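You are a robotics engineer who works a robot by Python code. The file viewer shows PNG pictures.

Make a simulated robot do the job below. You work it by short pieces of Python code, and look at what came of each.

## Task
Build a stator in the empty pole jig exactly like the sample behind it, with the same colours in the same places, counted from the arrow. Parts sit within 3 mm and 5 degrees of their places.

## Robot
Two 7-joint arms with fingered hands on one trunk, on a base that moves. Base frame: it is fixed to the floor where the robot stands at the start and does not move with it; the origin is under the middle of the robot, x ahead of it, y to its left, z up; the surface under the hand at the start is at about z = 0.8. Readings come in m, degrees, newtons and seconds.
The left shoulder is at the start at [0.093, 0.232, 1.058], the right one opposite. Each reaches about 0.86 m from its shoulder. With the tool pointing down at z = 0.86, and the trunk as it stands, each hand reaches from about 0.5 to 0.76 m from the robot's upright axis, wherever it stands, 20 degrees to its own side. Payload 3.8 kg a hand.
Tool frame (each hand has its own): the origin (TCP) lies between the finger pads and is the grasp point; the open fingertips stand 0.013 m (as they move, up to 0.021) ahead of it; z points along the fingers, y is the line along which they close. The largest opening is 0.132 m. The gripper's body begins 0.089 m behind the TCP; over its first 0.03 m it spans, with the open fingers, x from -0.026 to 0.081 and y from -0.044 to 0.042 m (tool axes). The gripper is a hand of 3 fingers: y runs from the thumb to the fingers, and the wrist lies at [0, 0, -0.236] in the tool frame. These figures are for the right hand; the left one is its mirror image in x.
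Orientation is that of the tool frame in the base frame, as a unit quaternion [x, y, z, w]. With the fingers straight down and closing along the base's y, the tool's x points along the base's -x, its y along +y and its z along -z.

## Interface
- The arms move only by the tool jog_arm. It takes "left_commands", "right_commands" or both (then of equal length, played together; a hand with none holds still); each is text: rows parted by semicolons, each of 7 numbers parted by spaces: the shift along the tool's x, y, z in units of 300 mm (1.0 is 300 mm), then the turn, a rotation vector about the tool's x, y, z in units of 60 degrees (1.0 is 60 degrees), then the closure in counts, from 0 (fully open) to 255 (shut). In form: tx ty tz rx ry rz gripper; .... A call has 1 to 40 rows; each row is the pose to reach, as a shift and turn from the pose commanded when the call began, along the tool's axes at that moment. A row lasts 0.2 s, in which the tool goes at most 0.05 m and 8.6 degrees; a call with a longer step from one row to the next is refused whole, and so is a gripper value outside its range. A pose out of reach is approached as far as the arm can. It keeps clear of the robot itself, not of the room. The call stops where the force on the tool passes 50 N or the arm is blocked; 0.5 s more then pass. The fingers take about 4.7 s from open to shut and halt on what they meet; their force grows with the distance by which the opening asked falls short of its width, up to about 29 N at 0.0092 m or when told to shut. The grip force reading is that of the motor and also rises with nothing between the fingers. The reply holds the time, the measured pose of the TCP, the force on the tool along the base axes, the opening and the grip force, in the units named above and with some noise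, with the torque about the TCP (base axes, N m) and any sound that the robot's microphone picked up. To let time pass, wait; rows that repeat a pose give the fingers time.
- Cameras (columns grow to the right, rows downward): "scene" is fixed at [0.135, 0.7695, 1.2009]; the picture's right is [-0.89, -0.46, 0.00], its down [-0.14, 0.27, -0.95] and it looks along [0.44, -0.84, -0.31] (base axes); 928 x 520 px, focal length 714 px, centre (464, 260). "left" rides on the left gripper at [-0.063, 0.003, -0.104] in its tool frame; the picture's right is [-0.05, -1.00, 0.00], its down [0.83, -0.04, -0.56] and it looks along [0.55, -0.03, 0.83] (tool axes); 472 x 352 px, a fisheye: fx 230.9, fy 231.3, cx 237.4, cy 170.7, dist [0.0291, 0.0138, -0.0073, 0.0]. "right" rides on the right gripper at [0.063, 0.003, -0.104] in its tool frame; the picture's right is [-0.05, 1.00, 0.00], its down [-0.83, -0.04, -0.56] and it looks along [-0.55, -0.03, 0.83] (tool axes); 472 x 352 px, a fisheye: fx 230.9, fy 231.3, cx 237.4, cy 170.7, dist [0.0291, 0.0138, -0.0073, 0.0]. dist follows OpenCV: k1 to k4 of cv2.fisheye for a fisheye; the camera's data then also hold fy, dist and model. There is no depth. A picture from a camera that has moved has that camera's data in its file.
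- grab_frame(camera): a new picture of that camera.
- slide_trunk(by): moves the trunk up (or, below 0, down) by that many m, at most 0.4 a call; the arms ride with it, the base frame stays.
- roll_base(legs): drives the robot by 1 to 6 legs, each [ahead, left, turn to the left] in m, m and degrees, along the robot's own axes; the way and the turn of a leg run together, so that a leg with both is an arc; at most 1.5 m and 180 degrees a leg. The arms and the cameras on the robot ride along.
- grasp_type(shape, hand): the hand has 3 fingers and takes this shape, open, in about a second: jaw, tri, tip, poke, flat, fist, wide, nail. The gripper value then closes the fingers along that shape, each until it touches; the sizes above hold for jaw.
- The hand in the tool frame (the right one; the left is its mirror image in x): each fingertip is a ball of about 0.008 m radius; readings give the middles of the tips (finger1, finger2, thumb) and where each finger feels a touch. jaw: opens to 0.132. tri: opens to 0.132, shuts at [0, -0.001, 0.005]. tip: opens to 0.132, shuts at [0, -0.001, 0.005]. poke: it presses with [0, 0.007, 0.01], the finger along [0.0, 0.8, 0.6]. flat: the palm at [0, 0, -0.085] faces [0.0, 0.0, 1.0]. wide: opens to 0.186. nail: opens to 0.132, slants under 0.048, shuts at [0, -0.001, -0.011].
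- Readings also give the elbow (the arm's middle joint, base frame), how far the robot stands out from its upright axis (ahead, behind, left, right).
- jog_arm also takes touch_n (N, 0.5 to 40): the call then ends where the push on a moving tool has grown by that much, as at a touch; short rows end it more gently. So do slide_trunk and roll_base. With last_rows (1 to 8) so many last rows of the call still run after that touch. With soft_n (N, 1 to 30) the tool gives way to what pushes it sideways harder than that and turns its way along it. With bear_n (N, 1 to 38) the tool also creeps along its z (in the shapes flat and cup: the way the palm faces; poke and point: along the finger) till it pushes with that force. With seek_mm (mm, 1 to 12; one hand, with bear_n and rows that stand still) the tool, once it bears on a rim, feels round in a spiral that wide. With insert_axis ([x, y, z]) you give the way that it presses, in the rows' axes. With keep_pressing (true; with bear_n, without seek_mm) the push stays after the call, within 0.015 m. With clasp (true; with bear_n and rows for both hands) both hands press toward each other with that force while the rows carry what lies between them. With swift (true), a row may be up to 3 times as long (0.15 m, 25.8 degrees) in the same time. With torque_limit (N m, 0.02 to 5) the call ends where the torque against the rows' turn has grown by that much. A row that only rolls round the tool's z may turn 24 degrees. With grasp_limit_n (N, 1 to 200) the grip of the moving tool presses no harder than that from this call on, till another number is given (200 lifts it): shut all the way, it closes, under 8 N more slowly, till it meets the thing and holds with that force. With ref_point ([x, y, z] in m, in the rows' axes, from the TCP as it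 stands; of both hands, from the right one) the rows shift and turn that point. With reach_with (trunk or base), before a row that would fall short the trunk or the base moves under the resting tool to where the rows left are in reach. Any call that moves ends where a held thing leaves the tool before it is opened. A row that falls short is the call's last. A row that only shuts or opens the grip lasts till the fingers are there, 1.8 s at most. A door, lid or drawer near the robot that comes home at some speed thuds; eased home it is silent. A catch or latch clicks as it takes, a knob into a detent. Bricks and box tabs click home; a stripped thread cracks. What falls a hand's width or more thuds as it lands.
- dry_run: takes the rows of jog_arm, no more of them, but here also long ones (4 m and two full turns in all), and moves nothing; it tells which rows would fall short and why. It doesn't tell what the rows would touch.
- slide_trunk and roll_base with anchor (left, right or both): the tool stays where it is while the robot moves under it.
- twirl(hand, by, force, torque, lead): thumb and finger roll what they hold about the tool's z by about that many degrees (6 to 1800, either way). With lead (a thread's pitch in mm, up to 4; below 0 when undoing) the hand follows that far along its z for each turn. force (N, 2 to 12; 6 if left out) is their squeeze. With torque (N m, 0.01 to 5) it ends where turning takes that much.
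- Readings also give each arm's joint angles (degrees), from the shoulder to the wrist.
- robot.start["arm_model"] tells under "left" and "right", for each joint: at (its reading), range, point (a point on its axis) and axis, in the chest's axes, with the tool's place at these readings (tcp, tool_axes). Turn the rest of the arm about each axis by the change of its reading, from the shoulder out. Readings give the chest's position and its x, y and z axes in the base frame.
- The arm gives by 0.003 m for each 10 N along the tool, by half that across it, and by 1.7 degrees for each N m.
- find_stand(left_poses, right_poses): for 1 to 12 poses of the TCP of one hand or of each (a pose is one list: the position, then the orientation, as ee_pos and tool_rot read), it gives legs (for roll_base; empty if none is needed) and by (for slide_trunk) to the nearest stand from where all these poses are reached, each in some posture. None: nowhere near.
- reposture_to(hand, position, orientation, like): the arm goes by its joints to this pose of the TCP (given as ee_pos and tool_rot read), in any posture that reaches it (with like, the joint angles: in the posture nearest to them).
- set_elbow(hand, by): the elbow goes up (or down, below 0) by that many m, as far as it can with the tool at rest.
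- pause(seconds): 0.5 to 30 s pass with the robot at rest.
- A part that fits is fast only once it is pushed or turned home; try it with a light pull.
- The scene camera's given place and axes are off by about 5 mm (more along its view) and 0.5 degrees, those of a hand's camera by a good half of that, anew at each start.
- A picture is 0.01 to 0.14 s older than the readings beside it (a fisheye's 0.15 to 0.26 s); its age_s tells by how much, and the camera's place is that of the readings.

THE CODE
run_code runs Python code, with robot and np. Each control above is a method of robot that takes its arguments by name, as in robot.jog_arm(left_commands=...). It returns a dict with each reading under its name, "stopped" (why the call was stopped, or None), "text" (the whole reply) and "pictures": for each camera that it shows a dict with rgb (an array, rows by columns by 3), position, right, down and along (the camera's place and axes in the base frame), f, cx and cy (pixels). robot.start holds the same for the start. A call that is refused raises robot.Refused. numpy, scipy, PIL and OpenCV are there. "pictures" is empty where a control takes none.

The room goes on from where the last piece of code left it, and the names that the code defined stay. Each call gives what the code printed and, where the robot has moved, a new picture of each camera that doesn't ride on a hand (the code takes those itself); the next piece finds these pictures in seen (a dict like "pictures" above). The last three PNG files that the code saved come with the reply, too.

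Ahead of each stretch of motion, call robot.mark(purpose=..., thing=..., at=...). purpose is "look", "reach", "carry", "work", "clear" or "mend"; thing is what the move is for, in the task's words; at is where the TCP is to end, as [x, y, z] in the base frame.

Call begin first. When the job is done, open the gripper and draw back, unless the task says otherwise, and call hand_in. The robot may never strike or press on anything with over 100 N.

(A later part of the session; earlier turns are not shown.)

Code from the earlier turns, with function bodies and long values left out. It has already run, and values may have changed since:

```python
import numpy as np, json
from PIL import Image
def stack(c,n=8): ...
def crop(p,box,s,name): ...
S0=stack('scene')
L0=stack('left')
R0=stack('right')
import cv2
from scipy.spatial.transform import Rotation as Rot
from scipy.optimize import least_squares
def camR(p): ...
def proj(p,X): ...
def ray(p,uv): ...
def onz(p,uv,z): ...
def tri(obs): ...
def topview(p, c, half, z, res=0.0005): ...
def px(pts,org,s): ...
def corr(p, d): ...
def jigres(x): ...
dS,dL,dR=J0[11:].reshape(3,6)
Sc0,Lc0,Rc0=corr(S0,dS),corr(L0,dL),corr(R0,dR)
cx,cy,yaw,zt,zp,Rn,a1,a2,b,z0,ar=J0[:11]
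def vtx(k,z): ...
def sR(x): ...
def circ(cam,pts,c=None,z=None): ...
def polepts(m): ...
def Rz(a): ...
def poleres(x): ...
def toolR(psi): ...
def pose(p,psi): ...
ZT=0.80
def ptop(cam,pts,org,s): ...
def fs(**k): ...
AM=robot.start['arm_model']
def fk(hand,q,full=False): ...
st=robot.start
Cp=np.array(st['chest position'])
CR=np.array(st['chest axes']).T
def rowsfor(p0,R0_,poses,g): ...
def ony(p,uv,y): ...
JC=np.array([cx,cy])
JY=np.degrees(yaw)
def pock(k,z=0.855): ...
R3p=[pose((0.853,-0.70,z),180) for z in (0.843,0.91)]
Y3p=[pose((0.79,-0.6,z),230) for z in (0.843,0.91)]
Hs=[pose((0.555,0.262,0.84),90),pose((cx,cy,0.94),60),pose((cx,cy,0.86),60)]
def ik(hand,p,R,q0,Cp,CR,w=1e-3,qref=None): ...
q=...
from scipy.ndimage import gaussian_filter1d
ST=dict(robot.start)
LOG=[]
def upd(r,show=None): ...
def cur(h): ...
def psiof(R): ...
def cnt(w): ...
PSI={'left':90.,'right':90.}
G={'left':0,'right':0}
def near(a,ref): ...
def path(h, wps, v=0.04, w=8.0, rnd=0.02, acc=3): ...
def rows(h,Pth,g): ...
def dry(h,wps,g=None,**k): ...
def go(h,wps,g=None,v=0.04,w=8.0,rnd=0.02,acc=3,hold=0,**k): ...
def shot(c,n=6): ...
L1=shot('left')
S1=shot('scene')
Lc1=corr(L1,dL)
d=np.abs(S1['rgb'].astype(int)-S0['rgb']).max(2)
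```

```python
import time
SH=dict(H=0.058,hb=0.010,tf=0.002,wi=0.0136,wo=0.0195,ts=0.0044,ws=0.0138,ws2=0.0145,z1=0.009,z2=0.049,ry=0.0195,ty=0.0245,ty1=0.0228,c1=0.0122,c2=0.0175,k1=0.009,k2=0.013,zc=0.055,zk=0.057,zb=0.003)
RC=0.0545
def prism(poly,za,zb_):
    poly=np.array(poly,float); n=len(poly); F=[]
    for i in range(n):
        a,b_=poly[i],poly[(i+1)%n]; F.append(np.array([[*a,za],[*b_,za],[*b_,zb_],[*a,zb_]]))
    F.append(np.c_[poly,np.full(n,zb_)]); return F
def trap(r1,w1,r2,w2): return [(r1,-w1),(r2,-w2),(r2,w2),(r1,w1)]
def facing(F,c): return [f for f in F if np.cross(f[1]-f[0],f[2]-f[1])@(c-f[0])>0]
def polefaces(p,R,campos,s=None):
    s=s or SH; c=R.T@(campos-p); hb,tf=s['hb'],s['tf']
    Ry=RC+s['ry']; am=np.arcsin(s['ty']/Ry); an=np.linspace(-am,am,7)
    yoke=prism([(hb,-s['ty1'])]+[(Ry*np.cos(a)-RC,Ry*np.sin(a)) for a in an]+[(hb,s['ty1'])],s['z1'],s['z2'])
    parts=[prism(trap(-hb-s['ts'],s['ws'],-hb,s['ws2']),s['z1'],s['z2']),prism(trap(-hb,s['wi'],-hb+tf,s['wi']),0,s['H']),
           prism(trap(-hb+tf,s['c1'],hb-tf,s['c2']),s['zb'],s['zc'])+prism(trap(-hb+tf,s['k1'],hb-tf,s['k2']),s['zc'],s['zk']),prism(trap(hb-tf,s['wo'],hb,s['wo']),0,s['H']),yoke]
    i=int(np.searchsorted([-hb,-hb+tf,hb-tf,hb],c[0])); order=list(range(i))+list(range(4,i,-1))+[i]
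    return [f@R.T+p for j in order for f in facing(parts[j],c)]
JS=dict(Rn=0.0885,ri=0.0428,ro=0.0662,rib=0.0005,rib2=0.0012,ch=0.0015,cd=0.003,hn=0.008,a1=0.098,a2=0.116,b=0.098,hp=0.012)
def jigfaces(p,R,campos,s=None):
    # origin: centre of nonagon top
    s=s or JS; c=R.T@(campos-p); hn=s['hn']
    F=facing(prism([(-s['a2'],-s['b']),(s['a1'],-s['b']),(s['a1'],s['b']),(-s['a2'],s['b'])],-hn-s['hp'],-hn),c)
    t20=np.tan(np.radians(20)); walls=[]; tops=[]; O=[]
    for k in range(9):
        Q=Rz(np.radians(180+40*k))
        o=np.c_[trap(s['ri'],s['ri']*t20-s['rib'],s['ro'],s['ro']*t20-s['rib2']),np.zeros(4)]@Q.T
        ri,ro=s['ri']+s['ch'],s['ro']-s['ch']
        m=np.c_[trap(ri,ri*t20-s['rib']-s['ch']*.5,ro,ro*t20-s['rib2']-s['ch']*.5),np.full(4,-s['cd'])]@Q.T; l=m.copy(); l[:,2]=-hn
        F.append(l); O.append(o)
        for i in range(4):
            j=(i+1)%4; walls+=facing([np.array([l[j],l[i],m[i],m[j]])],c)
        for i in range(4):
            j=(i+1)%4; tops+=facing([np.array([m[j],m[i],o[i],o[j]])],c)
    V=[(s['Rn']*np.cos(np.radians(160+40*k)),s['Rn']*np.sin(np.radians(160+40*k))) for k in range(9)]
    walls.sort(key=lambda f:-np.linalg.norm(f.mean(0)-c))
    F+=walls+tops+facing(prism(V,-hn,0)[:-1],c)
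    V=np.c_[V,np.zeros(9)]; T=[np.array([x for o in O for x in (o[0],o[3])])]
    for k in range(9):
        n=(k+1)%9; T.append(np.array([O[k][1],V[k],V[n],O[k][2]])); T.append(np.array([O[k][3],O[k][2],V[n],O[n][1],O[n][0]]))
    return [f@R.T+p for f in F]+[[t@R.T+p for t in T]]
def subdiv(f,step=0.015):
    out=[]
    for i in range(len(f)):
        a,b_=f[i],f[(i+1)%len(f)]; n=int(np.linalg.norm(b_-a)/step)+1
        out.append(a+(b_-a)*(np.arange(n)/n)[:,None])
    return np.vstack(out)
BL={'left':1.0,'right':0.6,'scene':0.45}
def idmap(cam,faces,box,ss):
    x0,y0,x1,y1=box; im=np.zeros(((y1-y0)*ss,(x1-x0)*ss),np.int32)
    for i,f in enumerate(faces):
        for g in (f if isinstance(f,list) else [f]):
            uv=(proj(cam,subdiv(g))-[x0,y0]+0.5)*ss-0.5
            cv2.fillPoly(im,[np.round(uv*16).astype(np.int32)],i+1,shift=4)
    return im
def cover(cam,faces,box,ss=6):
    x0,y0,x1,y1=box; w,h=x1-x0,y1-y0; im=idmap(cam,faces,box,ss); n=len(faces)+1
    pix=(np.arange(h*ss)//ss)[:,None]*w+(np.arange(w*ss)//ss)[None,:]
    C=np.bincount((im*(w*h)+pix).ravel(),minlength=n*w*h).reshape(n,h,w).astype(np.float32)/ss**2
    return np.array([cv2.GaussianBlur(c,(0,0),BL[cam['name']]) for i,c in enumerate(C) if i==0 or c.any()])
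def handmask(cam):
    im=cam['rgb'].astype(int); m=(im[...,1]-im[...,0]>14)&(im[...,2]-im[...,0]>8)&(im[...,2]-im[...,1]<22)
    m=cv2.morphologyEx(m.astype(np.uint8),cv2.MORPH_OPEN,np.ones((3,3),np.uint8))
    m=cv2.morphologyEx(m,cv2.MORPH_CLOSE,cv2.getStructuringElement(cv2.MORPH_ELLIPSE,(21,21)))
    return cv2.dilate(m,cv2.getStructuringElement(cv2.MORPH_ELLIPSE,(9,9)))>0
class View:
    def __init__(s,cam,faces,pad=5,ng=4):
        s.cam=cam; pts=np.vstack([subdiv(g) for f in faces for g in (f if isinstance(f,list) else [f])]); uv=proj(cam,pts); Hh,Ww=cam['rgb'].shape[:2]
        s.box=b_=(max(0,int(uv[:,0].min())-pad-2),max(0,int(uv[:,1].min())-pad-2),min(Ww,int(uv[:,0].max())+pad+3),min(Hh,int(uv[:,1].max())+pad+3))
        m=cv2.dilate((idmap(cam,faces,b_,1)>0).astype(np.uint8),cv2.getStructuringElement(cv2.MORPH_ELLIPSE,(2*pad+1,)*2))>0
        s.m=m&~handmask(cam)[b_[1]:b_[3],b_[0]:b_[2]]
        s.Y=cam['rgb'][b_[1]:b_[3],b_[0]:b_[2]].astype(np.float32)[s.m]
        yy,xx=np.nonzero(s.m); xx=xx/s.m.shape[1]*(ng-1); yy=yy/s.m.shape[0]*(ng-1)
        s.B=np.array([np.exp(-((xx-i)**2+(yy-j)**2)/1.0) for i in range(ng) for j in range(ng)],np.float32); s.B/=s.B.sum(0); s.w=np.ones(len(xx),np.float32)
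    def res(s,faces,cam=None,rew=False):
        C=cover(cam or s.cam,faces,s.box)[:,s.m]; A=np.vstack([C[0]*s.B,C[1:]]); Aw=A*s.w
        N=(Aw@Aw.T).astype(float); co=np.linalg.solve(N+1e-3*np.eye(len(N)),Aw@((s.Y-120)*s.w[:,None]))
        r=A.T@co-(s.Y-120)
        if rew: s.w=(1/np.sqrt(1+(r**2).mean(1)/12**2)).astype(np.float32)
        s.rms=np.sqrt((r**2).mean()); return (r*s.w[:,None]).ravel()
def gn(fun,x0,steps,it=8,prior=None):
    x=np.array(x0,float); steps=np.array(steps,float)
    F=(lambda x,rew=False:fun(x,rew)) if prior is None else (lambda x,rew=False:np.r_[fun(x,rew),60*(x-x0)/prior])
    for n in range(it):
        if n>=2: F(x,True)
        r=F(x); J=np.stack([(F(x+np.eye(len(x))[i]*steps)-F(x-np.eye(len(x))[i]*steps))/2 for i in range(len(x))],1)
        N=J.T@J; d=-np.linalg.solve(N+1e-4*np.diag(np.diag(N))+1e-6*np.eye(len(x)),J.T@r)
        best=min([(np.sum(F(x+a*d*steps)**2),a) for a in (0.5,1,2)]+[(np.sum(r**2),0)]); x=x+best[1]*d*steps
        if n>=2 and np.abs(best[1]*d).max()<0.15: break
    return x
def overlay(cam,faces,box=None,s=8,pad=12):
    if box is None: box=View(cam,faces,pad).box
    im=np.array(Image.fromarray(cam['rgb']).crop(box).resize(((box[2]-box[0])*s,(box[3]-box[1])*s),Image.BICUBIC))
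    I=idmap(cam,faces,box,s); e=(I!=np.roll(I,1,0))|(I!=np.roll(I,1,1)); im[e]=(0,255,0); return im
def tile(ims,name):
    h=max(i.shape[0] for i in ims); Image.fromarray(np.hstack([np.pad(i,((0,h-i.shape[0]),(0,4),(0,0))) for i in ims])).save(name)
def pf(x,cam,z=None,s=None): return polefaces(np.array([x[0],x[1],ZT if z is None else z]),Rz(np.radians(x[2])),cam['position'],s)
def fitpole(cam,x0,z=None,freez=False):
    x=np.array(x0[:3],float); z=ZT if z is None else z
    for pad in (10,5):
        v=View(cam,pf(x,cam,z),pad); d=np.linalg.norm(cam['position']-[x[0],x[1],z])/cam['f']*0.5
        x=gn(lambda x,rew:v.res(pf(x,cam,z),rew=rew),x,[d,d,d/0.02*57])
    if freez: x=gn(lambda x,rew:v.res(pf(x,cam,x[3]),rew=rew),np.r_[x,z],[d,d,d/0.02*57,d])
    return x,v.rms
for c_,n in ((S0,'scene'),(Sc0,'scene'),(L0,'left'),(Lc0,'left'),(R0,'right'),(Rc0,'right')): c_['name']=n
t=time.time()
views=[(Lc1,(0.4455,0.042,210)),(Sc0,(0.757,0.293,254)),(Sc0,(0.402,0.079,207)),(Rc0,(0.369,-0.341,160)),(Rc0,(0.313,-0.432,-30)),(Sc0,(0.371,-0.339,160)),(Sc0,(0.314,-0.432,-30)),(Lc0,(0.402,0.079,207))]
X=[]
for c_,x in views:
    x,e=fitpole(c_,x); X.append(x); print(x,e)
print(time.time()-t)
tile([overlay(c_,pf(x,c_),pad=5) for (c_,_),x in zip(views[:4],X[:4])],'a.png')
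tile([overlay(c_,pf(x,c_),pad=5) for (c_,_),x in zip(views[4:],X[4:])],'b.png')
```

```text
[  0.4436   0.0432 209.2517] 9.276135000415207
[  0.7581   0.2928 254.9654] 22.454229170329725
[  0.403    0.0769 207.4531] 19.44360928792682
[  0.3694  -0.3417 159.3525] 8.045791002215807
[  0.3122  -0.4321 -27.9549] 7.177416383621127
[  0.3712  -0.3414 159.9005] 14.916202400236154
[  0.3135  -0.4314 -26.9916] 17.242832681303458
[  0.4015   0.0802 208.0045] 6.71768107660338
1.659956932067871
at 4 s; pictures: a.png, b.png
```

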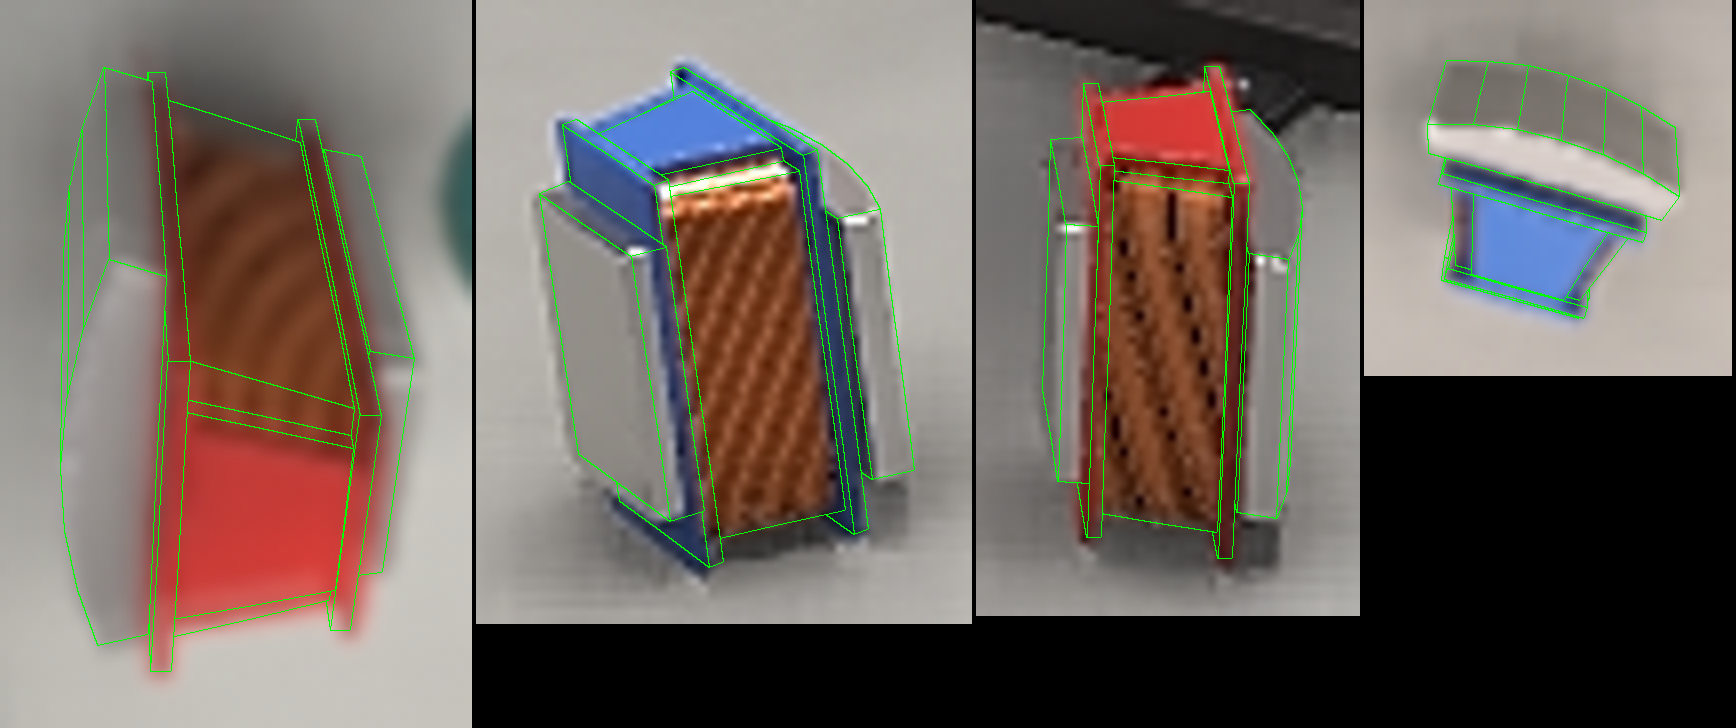

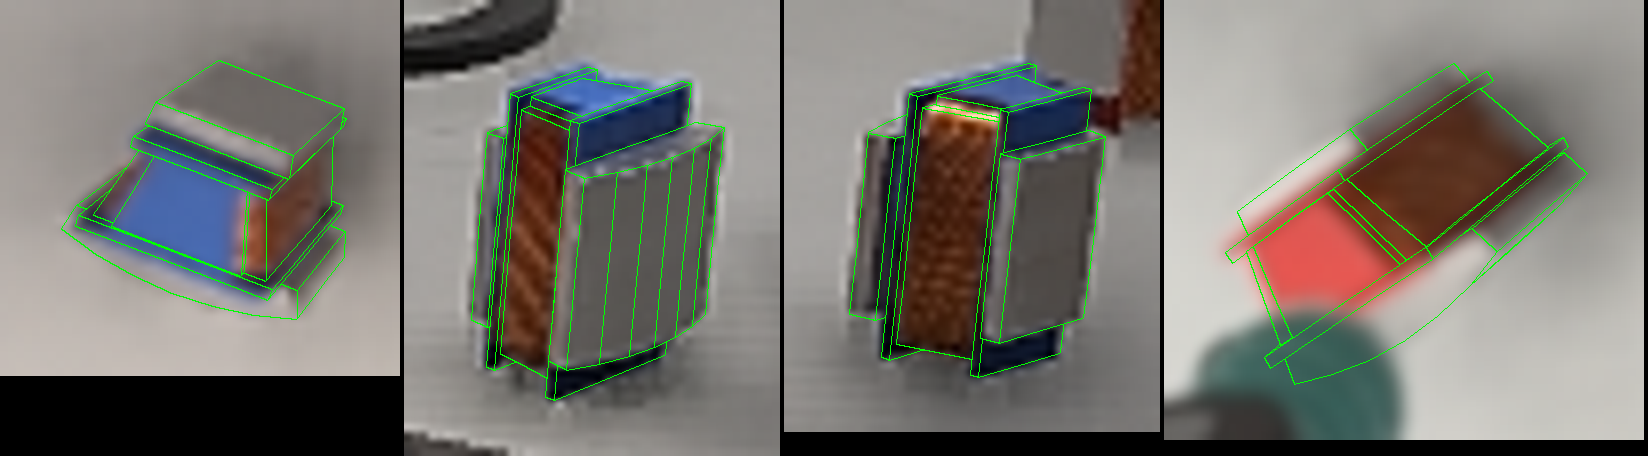

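```python
def bundle(terms,Pm,free,it=6,verbose=True):
    # terms: list of (keys, fun(Pm,rew)); free: {key:(step,prior_sd,prior_mean)}
    keys=list(free); idx={k:i for i,k in enumerate(keys)}; stp=np.array([free[k][0] for k in keys]); sd=np.array([free[k][1] for k in keys]); mu=np.array([free[k][2] if len(free[k])>2 else Pm[k] for k in keys]); K=60.
    def tot(Q): return sum(np.sum(f(Q,False)**2) for _,f in terms)+np.sum((K*(np.array([Q[k] for k in keys])-mu)/sd)**2)
    for n in range(it):
        x=np.array([Pm[k] for k in keys]); N=np.diag((K*stp/sd)**2); g=K**2*stp*(x-mu)/sd**2
        for ks,f in terms:
            f(Pm,True); r=f(Pm,False); ks=[k for k in ks if k in idx]
            J=np.stack([(f({**Pm,k:Pm[k]+free[k][0]},False)-f({**Pm,k:Pm[k]-free[k][0]},False))/2 for k in ks],1); ii=[idx[k] for k in ks]
            N[np.ix_(ii,ii)]+=J.T@J; g[ii]+=J.T@r
        d=-np.linalg.solve(N,g)
        c=[(tot({**Pm,**dict(zip(keys,x+a*d*stp))}),a) for a in (0,0.5,1,1.7)]; a=min(c)[1]
        Pm={**Pm,**dict(zip(keys,x+a*d*stp))}
        if verbose: print(n,round(c[0][0]),round(min(c)[0]),a)
        if a==0: break
    return Pm,dict(zip(keys,K*np.sqrt(np.diag(np.linalg.inv(N)))*stp))
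def ck(n): return [f'{n}{i}' for i in range(6)]
def camof(raw,Q,tag=None):
    c=corr(raw,np.array([Q[k] for k in ck(raw['name'])]))
    return corr(c,np.array([Q[k] for k in ck(tag)])) if tag else c
def poleterm(raw,nm,Q,tag=None):
    def faces(Q,c): return pf([Q[nm+'x'],Q[nm+'y'],Q[nm+'a']],c,Q['zt'],{k:Q['p_'+k] for k in SH})
    c=camof(raw,Q,tag); v=View(c,faces(Q,c),4)
    def f(Q,rew): c=camof(raw,Q,tag); return v.res(faces(Q,c),c,rew)*(0.5 if raw['name']=='scene' else 1)
    return (ck(raw['name'])+(ck(tag) if tag else [])+[nm+'x',nm+'y',nm+'a','zt']+['p_'+k for k in SH],f)
def jf(Q,c): return jigfaces(np.array([Q['jx'],Q['jy'],Q['zt']+Q['j_hn']+Q['j_hp']]),Rz(np.radians(Q['ja'])),c['position'],{k:Q['j_'+k] for k in JS})
def jigterm(raw,Q,tag=None):
    c=camof(raw,Q,tag); v=View(c,jf(Q,c),4)
    def f(Q,rew): c=camof(raw,Q,tag); return v.res(jf(Q,c),c,rew)*(0.3 if raw['name']=='scene' else 0.6)
    return (ck(raw['name'])+(ck(tag) if tag else [])+['jx','jy','ja','zt']+['j_'+k for k in JS],f)
Q={'zt':0.80,'jx':cx,'jy':cy,'ja':JY}
for n,d in (('scene',dS),('left',dL),('right',dR),('L1_',np.zeros(6))): Q.update(dict(zip(ck(n),d)))
Q.update({'p_'+k:v for k,v in SH.items()}); Q.update({'j_'+k:v for k,v in JS.items()})
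for nm,x in (('RL',X[0]),('BL',X[1]),('RL0',X[7]),('B1',X[3]),('B2',X[4])): Q.update({nm+'x':x[0],nm+'y':x[1],nm+'a':x[2]})
free={'zt':(3e-4,0.01),'jx':(3e-4,.01),'jy':(3e-4,.01),'ja':(0.3,3)}
for n,a,b_ in (('scene',.004,.007),('left',.002,.004),('right',.002,.004),('L1_',.0003,.001)):
    for i,k in enumerate(ck(n)): free[k]=(3e-4,a,0) if i<3 else (4e-4 if n=='scene' else 1e-3,b_,0)
for k in SH: free['p_'+k]=(3e-4,.001)
for k in JS: free['j_'+k]=(3e-4,.001)
for nm in ('RL','BL','RL0','B1','B2'): free.update({nm+'x':(3e-4,.01),nm+'y':(3e-4,.01),nm+'a':(1,10)})
t=time.time()
terms=[poleterm(L1,'RL',Q,'L1_'),poleterm(S1,'RL',Q),poleterm(S0,'BL',Q),poleterm(S0,'RL0',Q),poleterm(L0,'RL0',Q),poleterm(R0,'RL0',Q),poleterm(S0,'B1',Q),poleterm(R0,'B1',Q),poleterm(L0,'B1',Q),poleterm(S0,'B2',Q),poleterm(R0,'B2',Q),jigterm(S0,Q),jigterm(L0,Q),jigterm(R0,Q),jigterm(L1,Q,'L1_')]
Q,sd=bundle(terms,Q,free,it=7); print(time.time()-t)
print({k:(round(float(Q[k]),4),round(float(sd[k]),4)) for k in free})
ims=[]
for raw,tag in ((L0,None),(L1,'L1_')):
    c_=camof(raw,Q,tag); ims.append(overlay(c_,jf(Q,c_),s=5,pad=3))
tile(ims,'a.png')
ims=[]
for raw,tag in ((S0,None),(R0,None)):
    c_=camof(raw,Q,tag); ims.append(overlay(c_,jf(Q,c_),s=5,pad=3))
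tile(ims,'b.png')
sh={k:Q['p_'+k] for k in SH}
tile([overlay(camof(r_,Q,tg),pf([Q[n+'x'],Q[n+'y'],Q[n+'a']],camof(r_,Q,tg),Q['zt'],sh),pad=5) for r_,n,tg in ((L1,'RL','L1_'),(S0,'BL',None),(S1,'RL',None),(R0,'B1',None))],'c.png')
```

```text
0 3938894 3523004 1.7
1 3449220 3233586 1.7
2 3237627 3096857 1.7
3 3114666 3023489 1.7
4 3042042 2989217 1.7
5 2981622 2958167 1
6 2951777 2943721 0.5
48.98034119606018
{'zt': (0.8, 0.0002), 'jx': (0.4306, 0.0002), 'jy': (-0.1604, 0.0002), 'ja': (-4.3514, 0.0601), 'scene0': (-0.0003, 0.0004), 'scene1': (0.0045, 0.0004), 'scene2': (0.0005, 0.0004), 'scene3': (-0.0092, 0.0003), 'scene4': (-0.0055, 0.0004), 'scene5': (-0.0044, 0.0005), 'left0': (0.0026, 0.0002), 'left1': (0.0001, 0.0002), 'left2': (0.0001, 0.0002), 'left3': (-0.0015, 0.0007), 'left4': (0.0005, 0.0006), 'left5': (-0.0007, 0.0006), 'right0': (-0.0016, 0.0002), 'right1': (-0.0014, 0.0002), 'right2': (0.0006, 0.0002), 'right3': (0.0015, 0.0006), 'right4': (-0.0013, 0.0005), 'right5': (-0.0029, 0.0005), 'L1_0': (0.0003, 0.0002), 'L1_1': (0.0, 0.0002), 'L1_2': (0.0001, 0.0003), 'L1_3': (0.0006, 0.0007), 'L1_4': (0.0019, 0.0007), 'L1_5': (-0.0005, 0.0007), 'p_H': (0.0579, 0.0002), 'p_hb': (0.0106, 0.0001), 'p_tf': (0.0022, 0.0002), 'p_wi': (0.0127, 0.0003), 'p_wo': (0.0189, 0.0002), 'p_ts': (0.0042, 0.0002), 'p_ws': (0.0134, 0.0004), 'p_ws2': (0.0136, 0.0003), 'p_z1': (0.009, 0.0003), 'p_z2': (0.0483, 0.0002), 'p_ry': (0.0195, 0.0002), 'p_ty': (0.025, 0.0003), 'p_ty1': (0.0235, 0.0003), 'p_c1': (0.011, 0.0004), 'p_c2': (0.0166, 0.0004), 'p_k1': (0.0085, 0.0003), 'p_k2': (0.0126, 0.0003), 'p_zc': (0.0539, 0.0003), 'p_zk': (0.0579, 0.0003), 'p_zb': (0.0039, 0.0005), 'j_Rn': (0.0891, 0.0001), 'j_ri': (0.043, 0.0002), 'j_ro': (0.0663, 0.0001), 'j_rib': (0.0014, 0.0001), 'j_rib2':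 (0.0029, 0.0001), 'j_ch': (0.0018, 0.0002), 'j_cd': (0.0029, 0.0002), 'j_hn': (0.0084, 0.0002), 'j_a1': (0.0987, 0.0003), 'j_a2': (0.1161, 0.0002), 'j_b': (0.0987, 0.0001), 'j_hp': (0.0123, 0.0003), 'RLx': (0.4467, 0.0003), 'RLy': (0.044, 0.0002), 'RLa': (209.0627, 0.3951), 'BLx': (0.7567, 0.0006), 'BLy': (0.2934, 0.0005), 'BLa': (254.8388, 0.9415), 'RL0x': (0.401, 0.0002), 'RL0y': (0.078, 0.0003), 'RL0a': (206.2241, 0.4563), 'B1x': (0.3696, 0.0002), 'B1y': (-0.3434, 0.0002), 'B1a': (159.5566, 0.3546), 'B2x': (0.3123, 0.0002), 'B2y': (-0.4342, 0.0003), 'B2a': (-27.2873, 0.576)}
at 4 s; pictures: a.png, b.png, c.png
```

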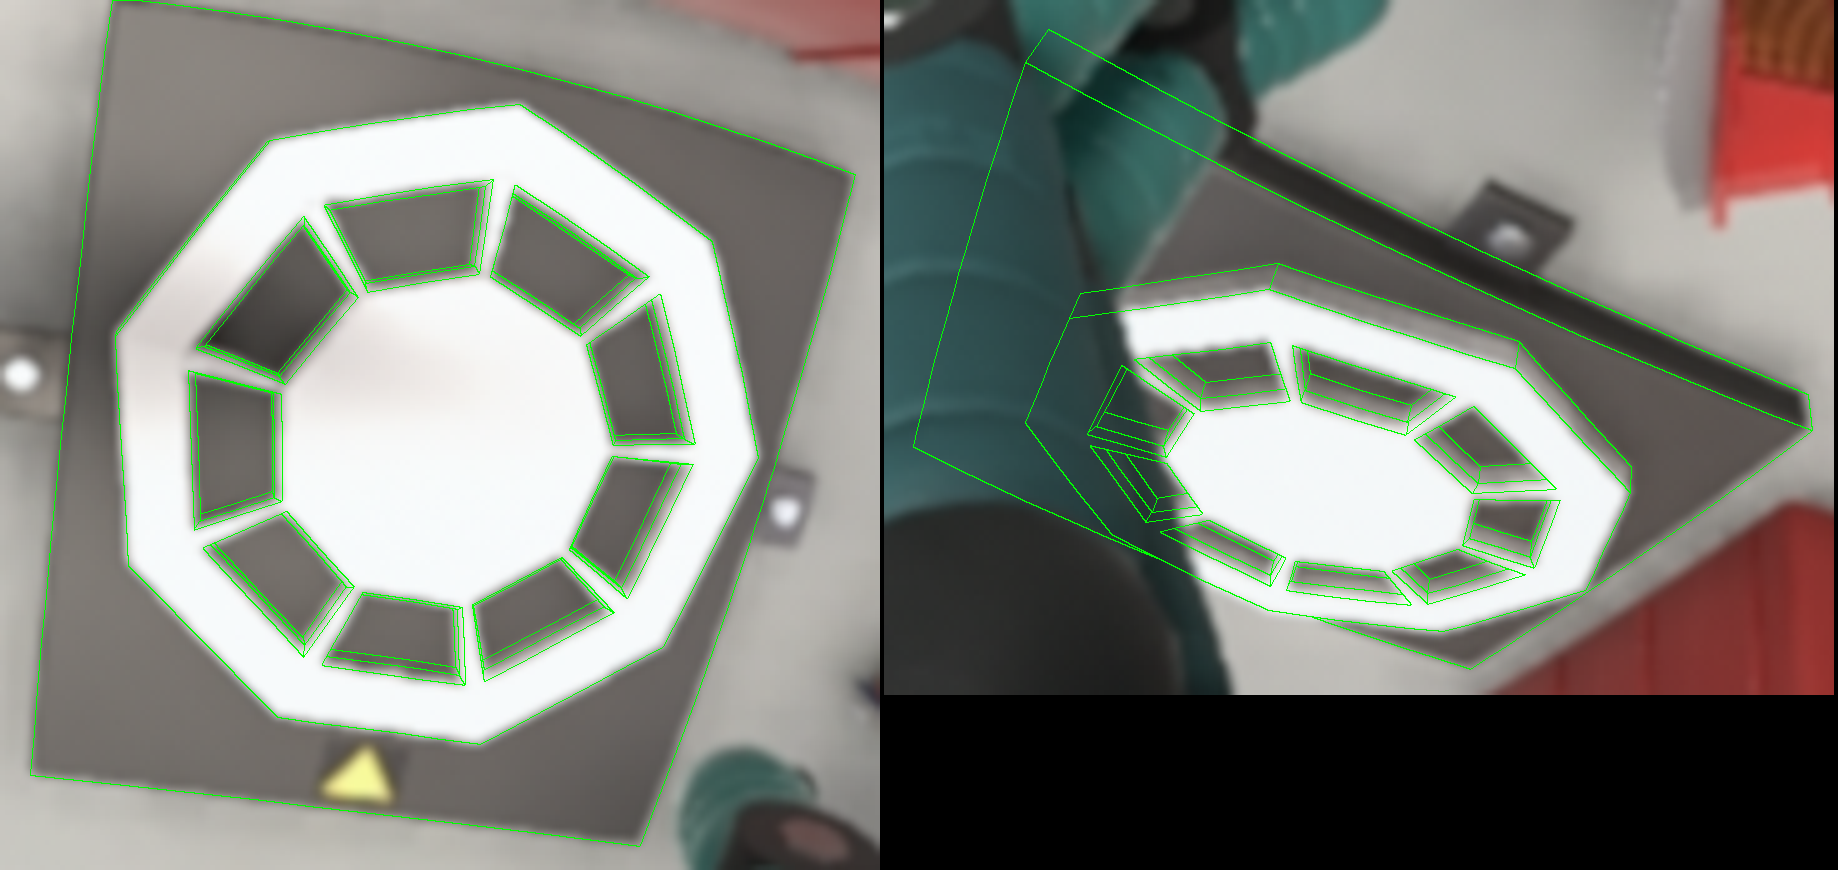

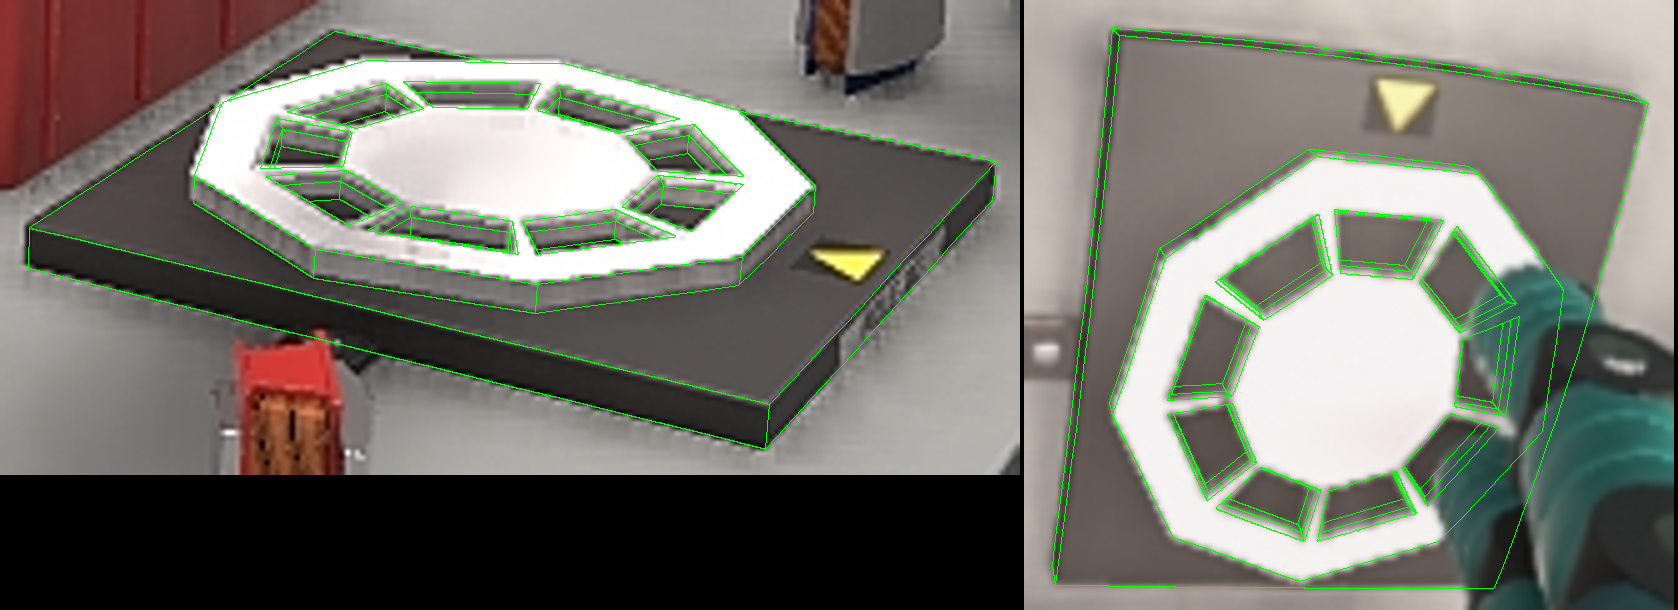

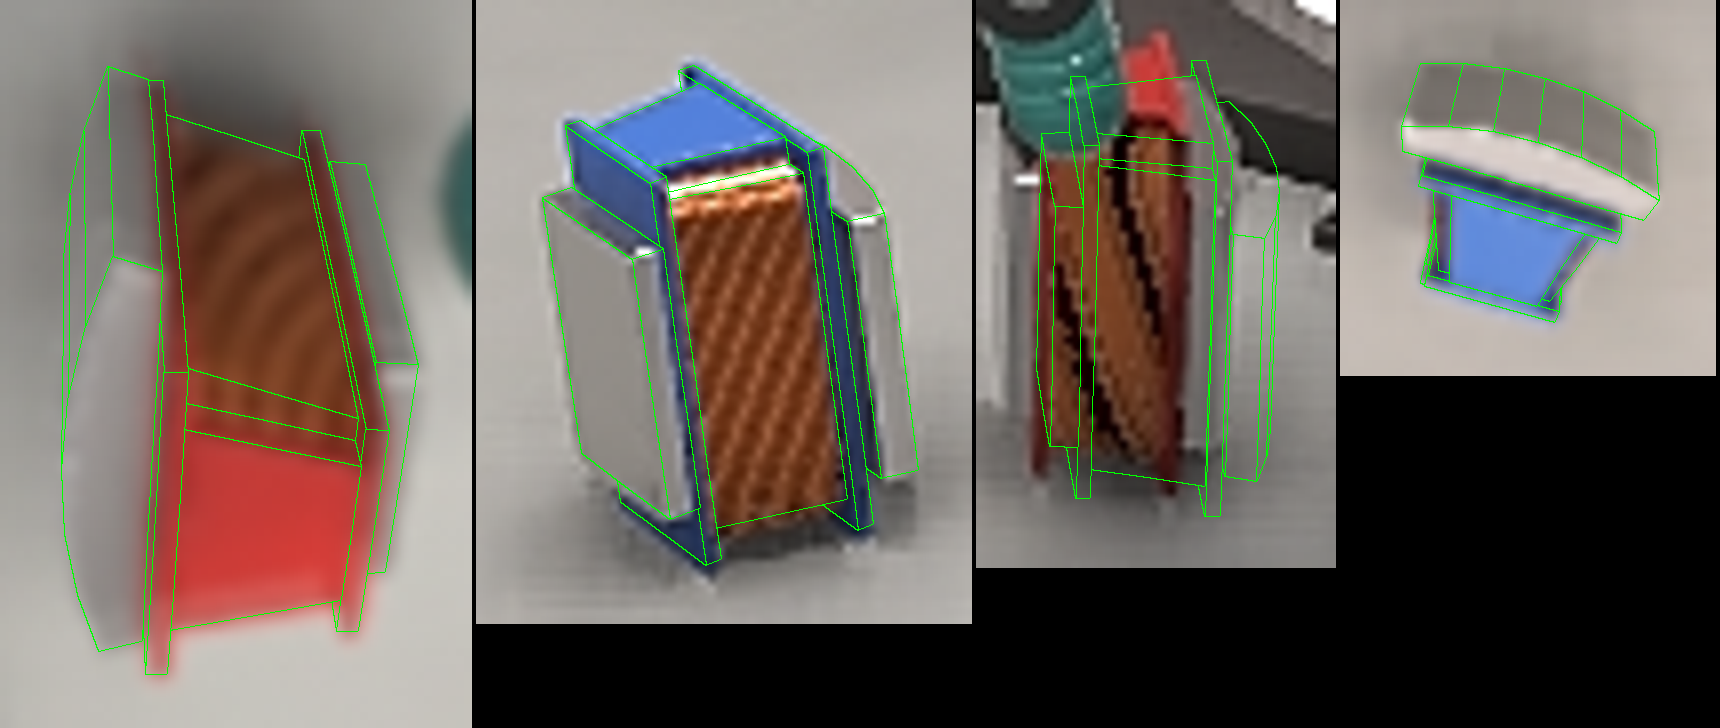

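```python
L1b=shot('left'); S1b=shot('scene')
print(np.abs(S1b['rgb'].astype(int)-S1['rgb'])[300:380,490:540].max())
SH0=dict(SH); JS0=dict(JS)
for k in SH: free['p_'+k]=(3e-4,.001,SH0[k])
for k in JS: free['j_'+k]=(3e-4,.001,JS0[k])
x,e=fitpole(camof(L1b,Q),(0.454,0.037,209)); print(x,e)
for s_ in 'xya': Q['RLm'+s_]=Q['RL'+s_]; free['RLm'+s_]=free['RL'+s_]
Q.update(RLx=x[0],RLy=x[1],RLa=x[2])
terms=[poleterm(L1,'RLm',Q,'L1_'),poleterm(L1b,'RL',Q,'L1_'),poleterm(S1b,'RL',Q),poleterm(S0,'BL',Q),poleterm(S0,'RL0',Q),poleterm(L0,'RL0',Q),poleterm(R0,'RL0',Q),poleterm(S0,'B1',Q),poleterm(R0,'B1',Q),poleterm(L0,'B1',Q),poleterm(S0,'B2',Q),poleterm(R0,'B2',Q),jigterm(S0,Q),jigterm(L0,Q),jigterm(R0,Q),jigterm(L1b,Q,'L1_')]
Q,sd=bundle(terms,Q,free,it=6)
print({k:round(float(Q[k]),4) for k in free})
sh={k:Q['p_'+k] for k in SH}
tile([overlay(camof(r_,Q,tg),pf([Q[n+'x'],Q[n+'y'],Q[n+'a']],camof(r_,Q,tg),Q['zt'],sh),pad=5) for r_,n,tg in ((L1b,'RL','L1_'),(S0,'BL',None),(S1b,'RL',None),(R0,'B1',None))],'c.png')
def tipsov(raw,box,s=6):
    c=camof(raw,Q); p,R=raw['tcp']; im=np.array(Image.fromarray(raw['rgb']).crop(box).resize(((box[2]-box[0])*s,(box[3]-box[1])*s),Image.BICUBIC))
    for t_ in raw['tips']:
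        X_=p+R@t_; d=X_-c['position']; d/=np.linalg.norm(d); u=np.cross(d,[1,0,0]); u/=np.linalg.norm(u); v=np.cross(d,u); a=np.linspace(0,2*np.pi,40)
        uv=(proj(c,X_+0.008*(np.outer(np.cos(a),u)+np.outer(np.sin(a),v)))-box[:2]+.5)*s
        cv2.polylines(im,[uv.round().astype(np.int32)],True,(255,0,255))
    return im
tile([tipsov(L1b,(110,100,350,240))],'a.png')
```

```text
2
[  0.4462   0.0439 209.0637] 9.719722606047739
0 3437994 3381213 1.7
1 3285572 3279872 0.5
2 3245260 3245260 0
{'zt': 0.7999, 'jx': 0.4305, 'jy': -0.1606, 'ja': -4.3255, 'scene0': -0.0001, 'scene1': 0.0047, 'scene2': 0.0007, 'scene3': -0.0092, 'scene4': -0.0056, 'scene5': -0.0048, 'left0': 0.0027, 'left1': 0.0004, 'left2': 0.0003, 'left3': -0.0008, 'left4': 0.0008, 'left5': -0.0009, 'right0': -0.0017, 'right1': -0.0015, 'right2': 0.0005, 'right3': 0.0013, 'right4': -0.0016, 'right5': -0.0033, 'L1_0': 0.0002, 'L1_1': 0.0, 'L1_2': 0.0001, 'L1_3': 0.0005, 'L1_4': 0.0013, 'L1_5': -0.0001, 'p_H': 0.0579, 'p_hb': 0.0105, 'p_tf': 0.0021, 'p_wi': 0.0126, 'p_wo': 0.019, 'p_ts': 0.0042, 'p_ws': 0.0133, 'p_ws2': 0.0136, 'p_z1': 0.0091, 'p_z2': 0.0483, 'p_ry': 0.0195, 'p_ty': 0.0252, 'p_ty1': 0.0234, 'p_c1': 0.011, 'p_c2': 0.0167, 'p_k1': 0.0085, 'p_k2': 0.0126, 'p_zc': 0.0538, 'p_zk': 0.058, 'p_zb': 0.0042, 'j_Rn': 0.0891, 'j_ri': 0.0429, 'j_ro': 0.0664, 'j_rib': 0.0014, 'j_rib2': 0.0029, 'j_ch': 0.0016, 'j_cd': 0.0025, 'j_hn': 0.0083, 'j_a1': 0.0986, 'j_a2': 0.1162, 'j_b': 0.0988, 'j_hp': 0.0124, 'RLx': 0.4473, 'RLy': 0.0435, 'RLa': 208.7216, 'BLx': 0.7562, 'BLy': 0.2935, 'BLa': 254.8724, 'RL0x': 0.4007, 'RL0y': 0.0778, 'RL0a': 206.3702, 'B1x': 0.3695, 'B1y': -0.3436, 'B1a': 159.6213, 'B2x': 0.3122, 'B2y': -0.4346, 'B2a': -27.3754, 'RLmx': 0.4469, 'RLmy': 0.0438, 'RLma': 209.0171}
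at 4 s; pictures: c.png, a.png
```

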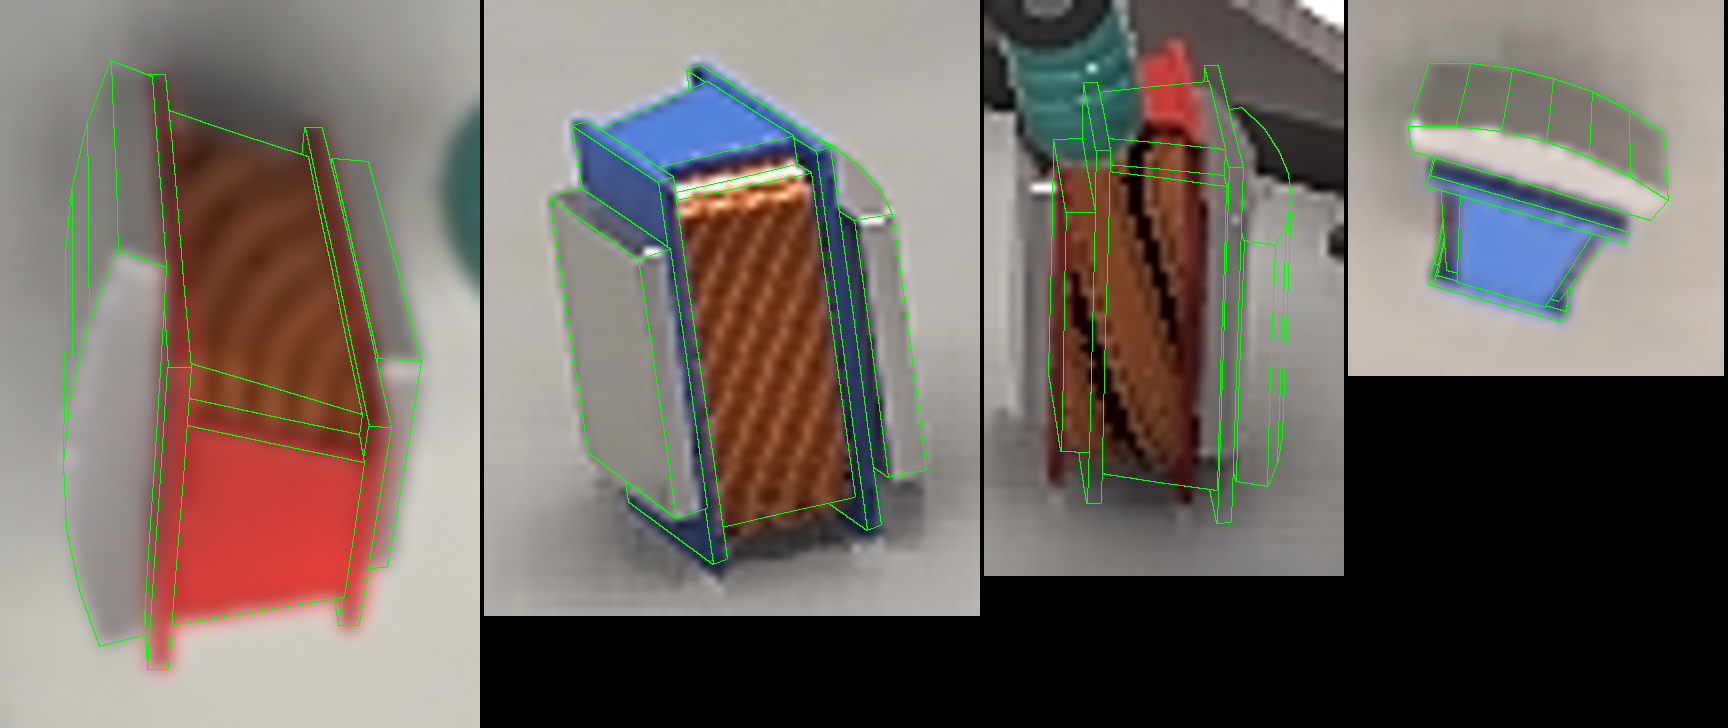

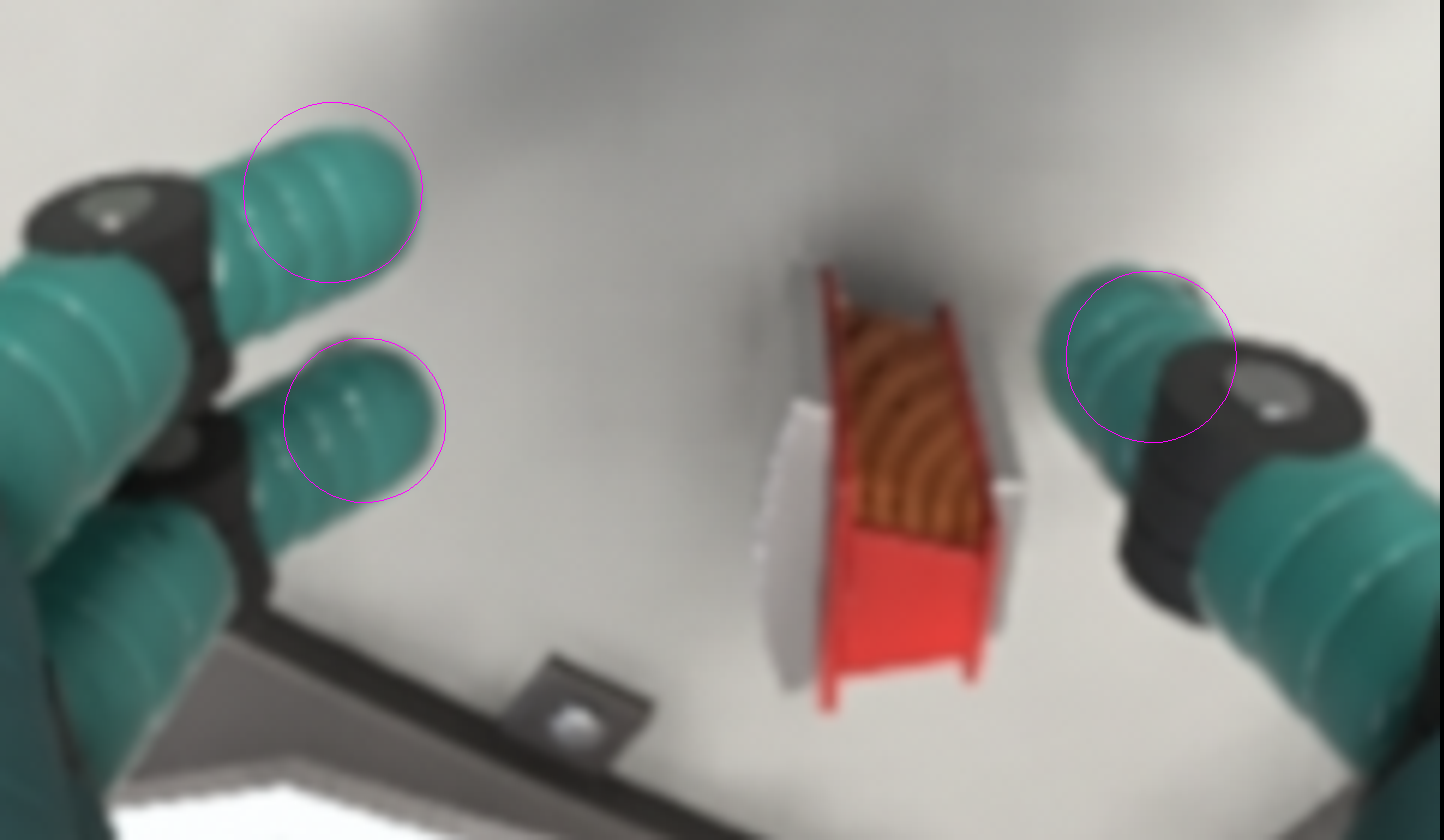

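```python
for c_ in (S0,S1b,L1,L1b): print({k:v for k,v in c_.items() if k not in('rgb','tcp','tips')})
cS=camof(S1b,Q)
x,e=fitpole(cS,(0.457,0.038,209)); print(x,e)
tile([overlay(cS,pf(x,cS)),overlay(camof(L1b,Q),pf(x,camof(L1b,Q))),tipsov(S1b,(480,270,610,350),5)],'a.png')
tile([overlay(cS,jf(Q,cS),s=5),overlay(camof(L1b,Q),jf(Q,camof(L1b,Q)),s=4)],'b.png')
```

```text
{'position': array([0.135 , 0.7695, 1.2009]), 'right': array([-0.8869, -0.4619,  0.    ]), 'down': array([-0.1415,  0.2717, -0.9519]), 'along': array([ 0.4397, -0.8443, -0.3064]), 'f': 714.3, 'cx': 464.0, 'cy': 260.0, 'age_s': 0.049, 'name': 'scene'}
{'position': array([0.135 , 0.7695, 1.2009]), 'right': array([-0.8869, -0.4619,  0.    ]), 'down': array([-0.1415,  0.2717, -0.9519]), 'along': array([ 0.4397, -0.8443, -0.3064]), 'f': 714.3, 'cx': 464.0, 'cy': 260.0, 'age_s': 0.101, 'sd': array([0., 0., 0.]), 'name': 'scene'}
{'position': array([0.3704, 0.1338, 0.9921]), 'right': array([ 0.8651,  0.5014, -0.0006]), 'down': array([ 0.4187, -0.7219,  0.5508]), 'along': array([ 0.2758, -0.4767, -0.8346]), 'f': 230.9, 'cx': 237.4, 'cy': 170.7, 'fy': 231.3, 'dist': array([ 0.0291,  0.0138, -0.0073,  0.    ]), 'model': 'fisheye', 'age_s': 0.183, 'sd': array([0.    , 0.0001, 0.0001]), 'name': 'left'}
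{'position': array([0.3704, 0.1339, 0.992 ]), 'right': array([ 0.8652,  0.5013, -0.0005]), 'down': array([ 0.4186, -0.7219,  0.5509]), 'along': array([ 0.2759, -0.4768, -0.8346]), 'f': 230.9, 'cx': 237.4, 'cy': 170.7, 'fy': 231.3, 'dist': array([ 0.0291,  0.0138, -0.0073,  0.    ]), 'model': 'fisheye', 'age_s': 0.183, 'sd': array([0., 0., 0.]), 'name': 'left'}
[  0.4551   0.0386 208.8955] 21.185555314404894
Traceback (most recent call last):
  File "code16", line 5, in <module>
    tile([overlay(cS,pf(x,cS)),overlay(camof(L1b,Q),pf(x,camof(L1b,Q))),tipsov(S1b,(480,270,610,350),5)],'a.png')
                                                                        ~~~~~~^^^^^^^^^^^^^^^^^^^^^^^^^
  File "code15", line 16, in tipsov
    c=camof(raw,Q); p,R=raw['tcp']; im=np.array(Image.fromarray(raw['rgb']).crop(box).resize(((box[2]-box[0])*s,(box[3]-box[1])*s),Image.BICUBIC))
                        ~~~^^^^^^^
KeyError: 'tcp'
at 4 s; pictures: none, as the robot has not moved
```

```python
S1b['tcp']=cur('left'); S1b['tips']=np.array(ST['left_fingertips'])
tile([overlay(cS,pf(x,cS)),overlay(camof(L1b,Q),pf(x,camof(L1b,Q))),tipsov(S1b,(480,270,610,350),5)],'a.png')
tile([overlay(cS,jf(Q,cS),s=5),overlay(camof(L1b,Q),jf(Q,camof(L1b,Q)),s=4)],'b.png')
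```

```text
at 4 s; pictures: a.png, b.png
```

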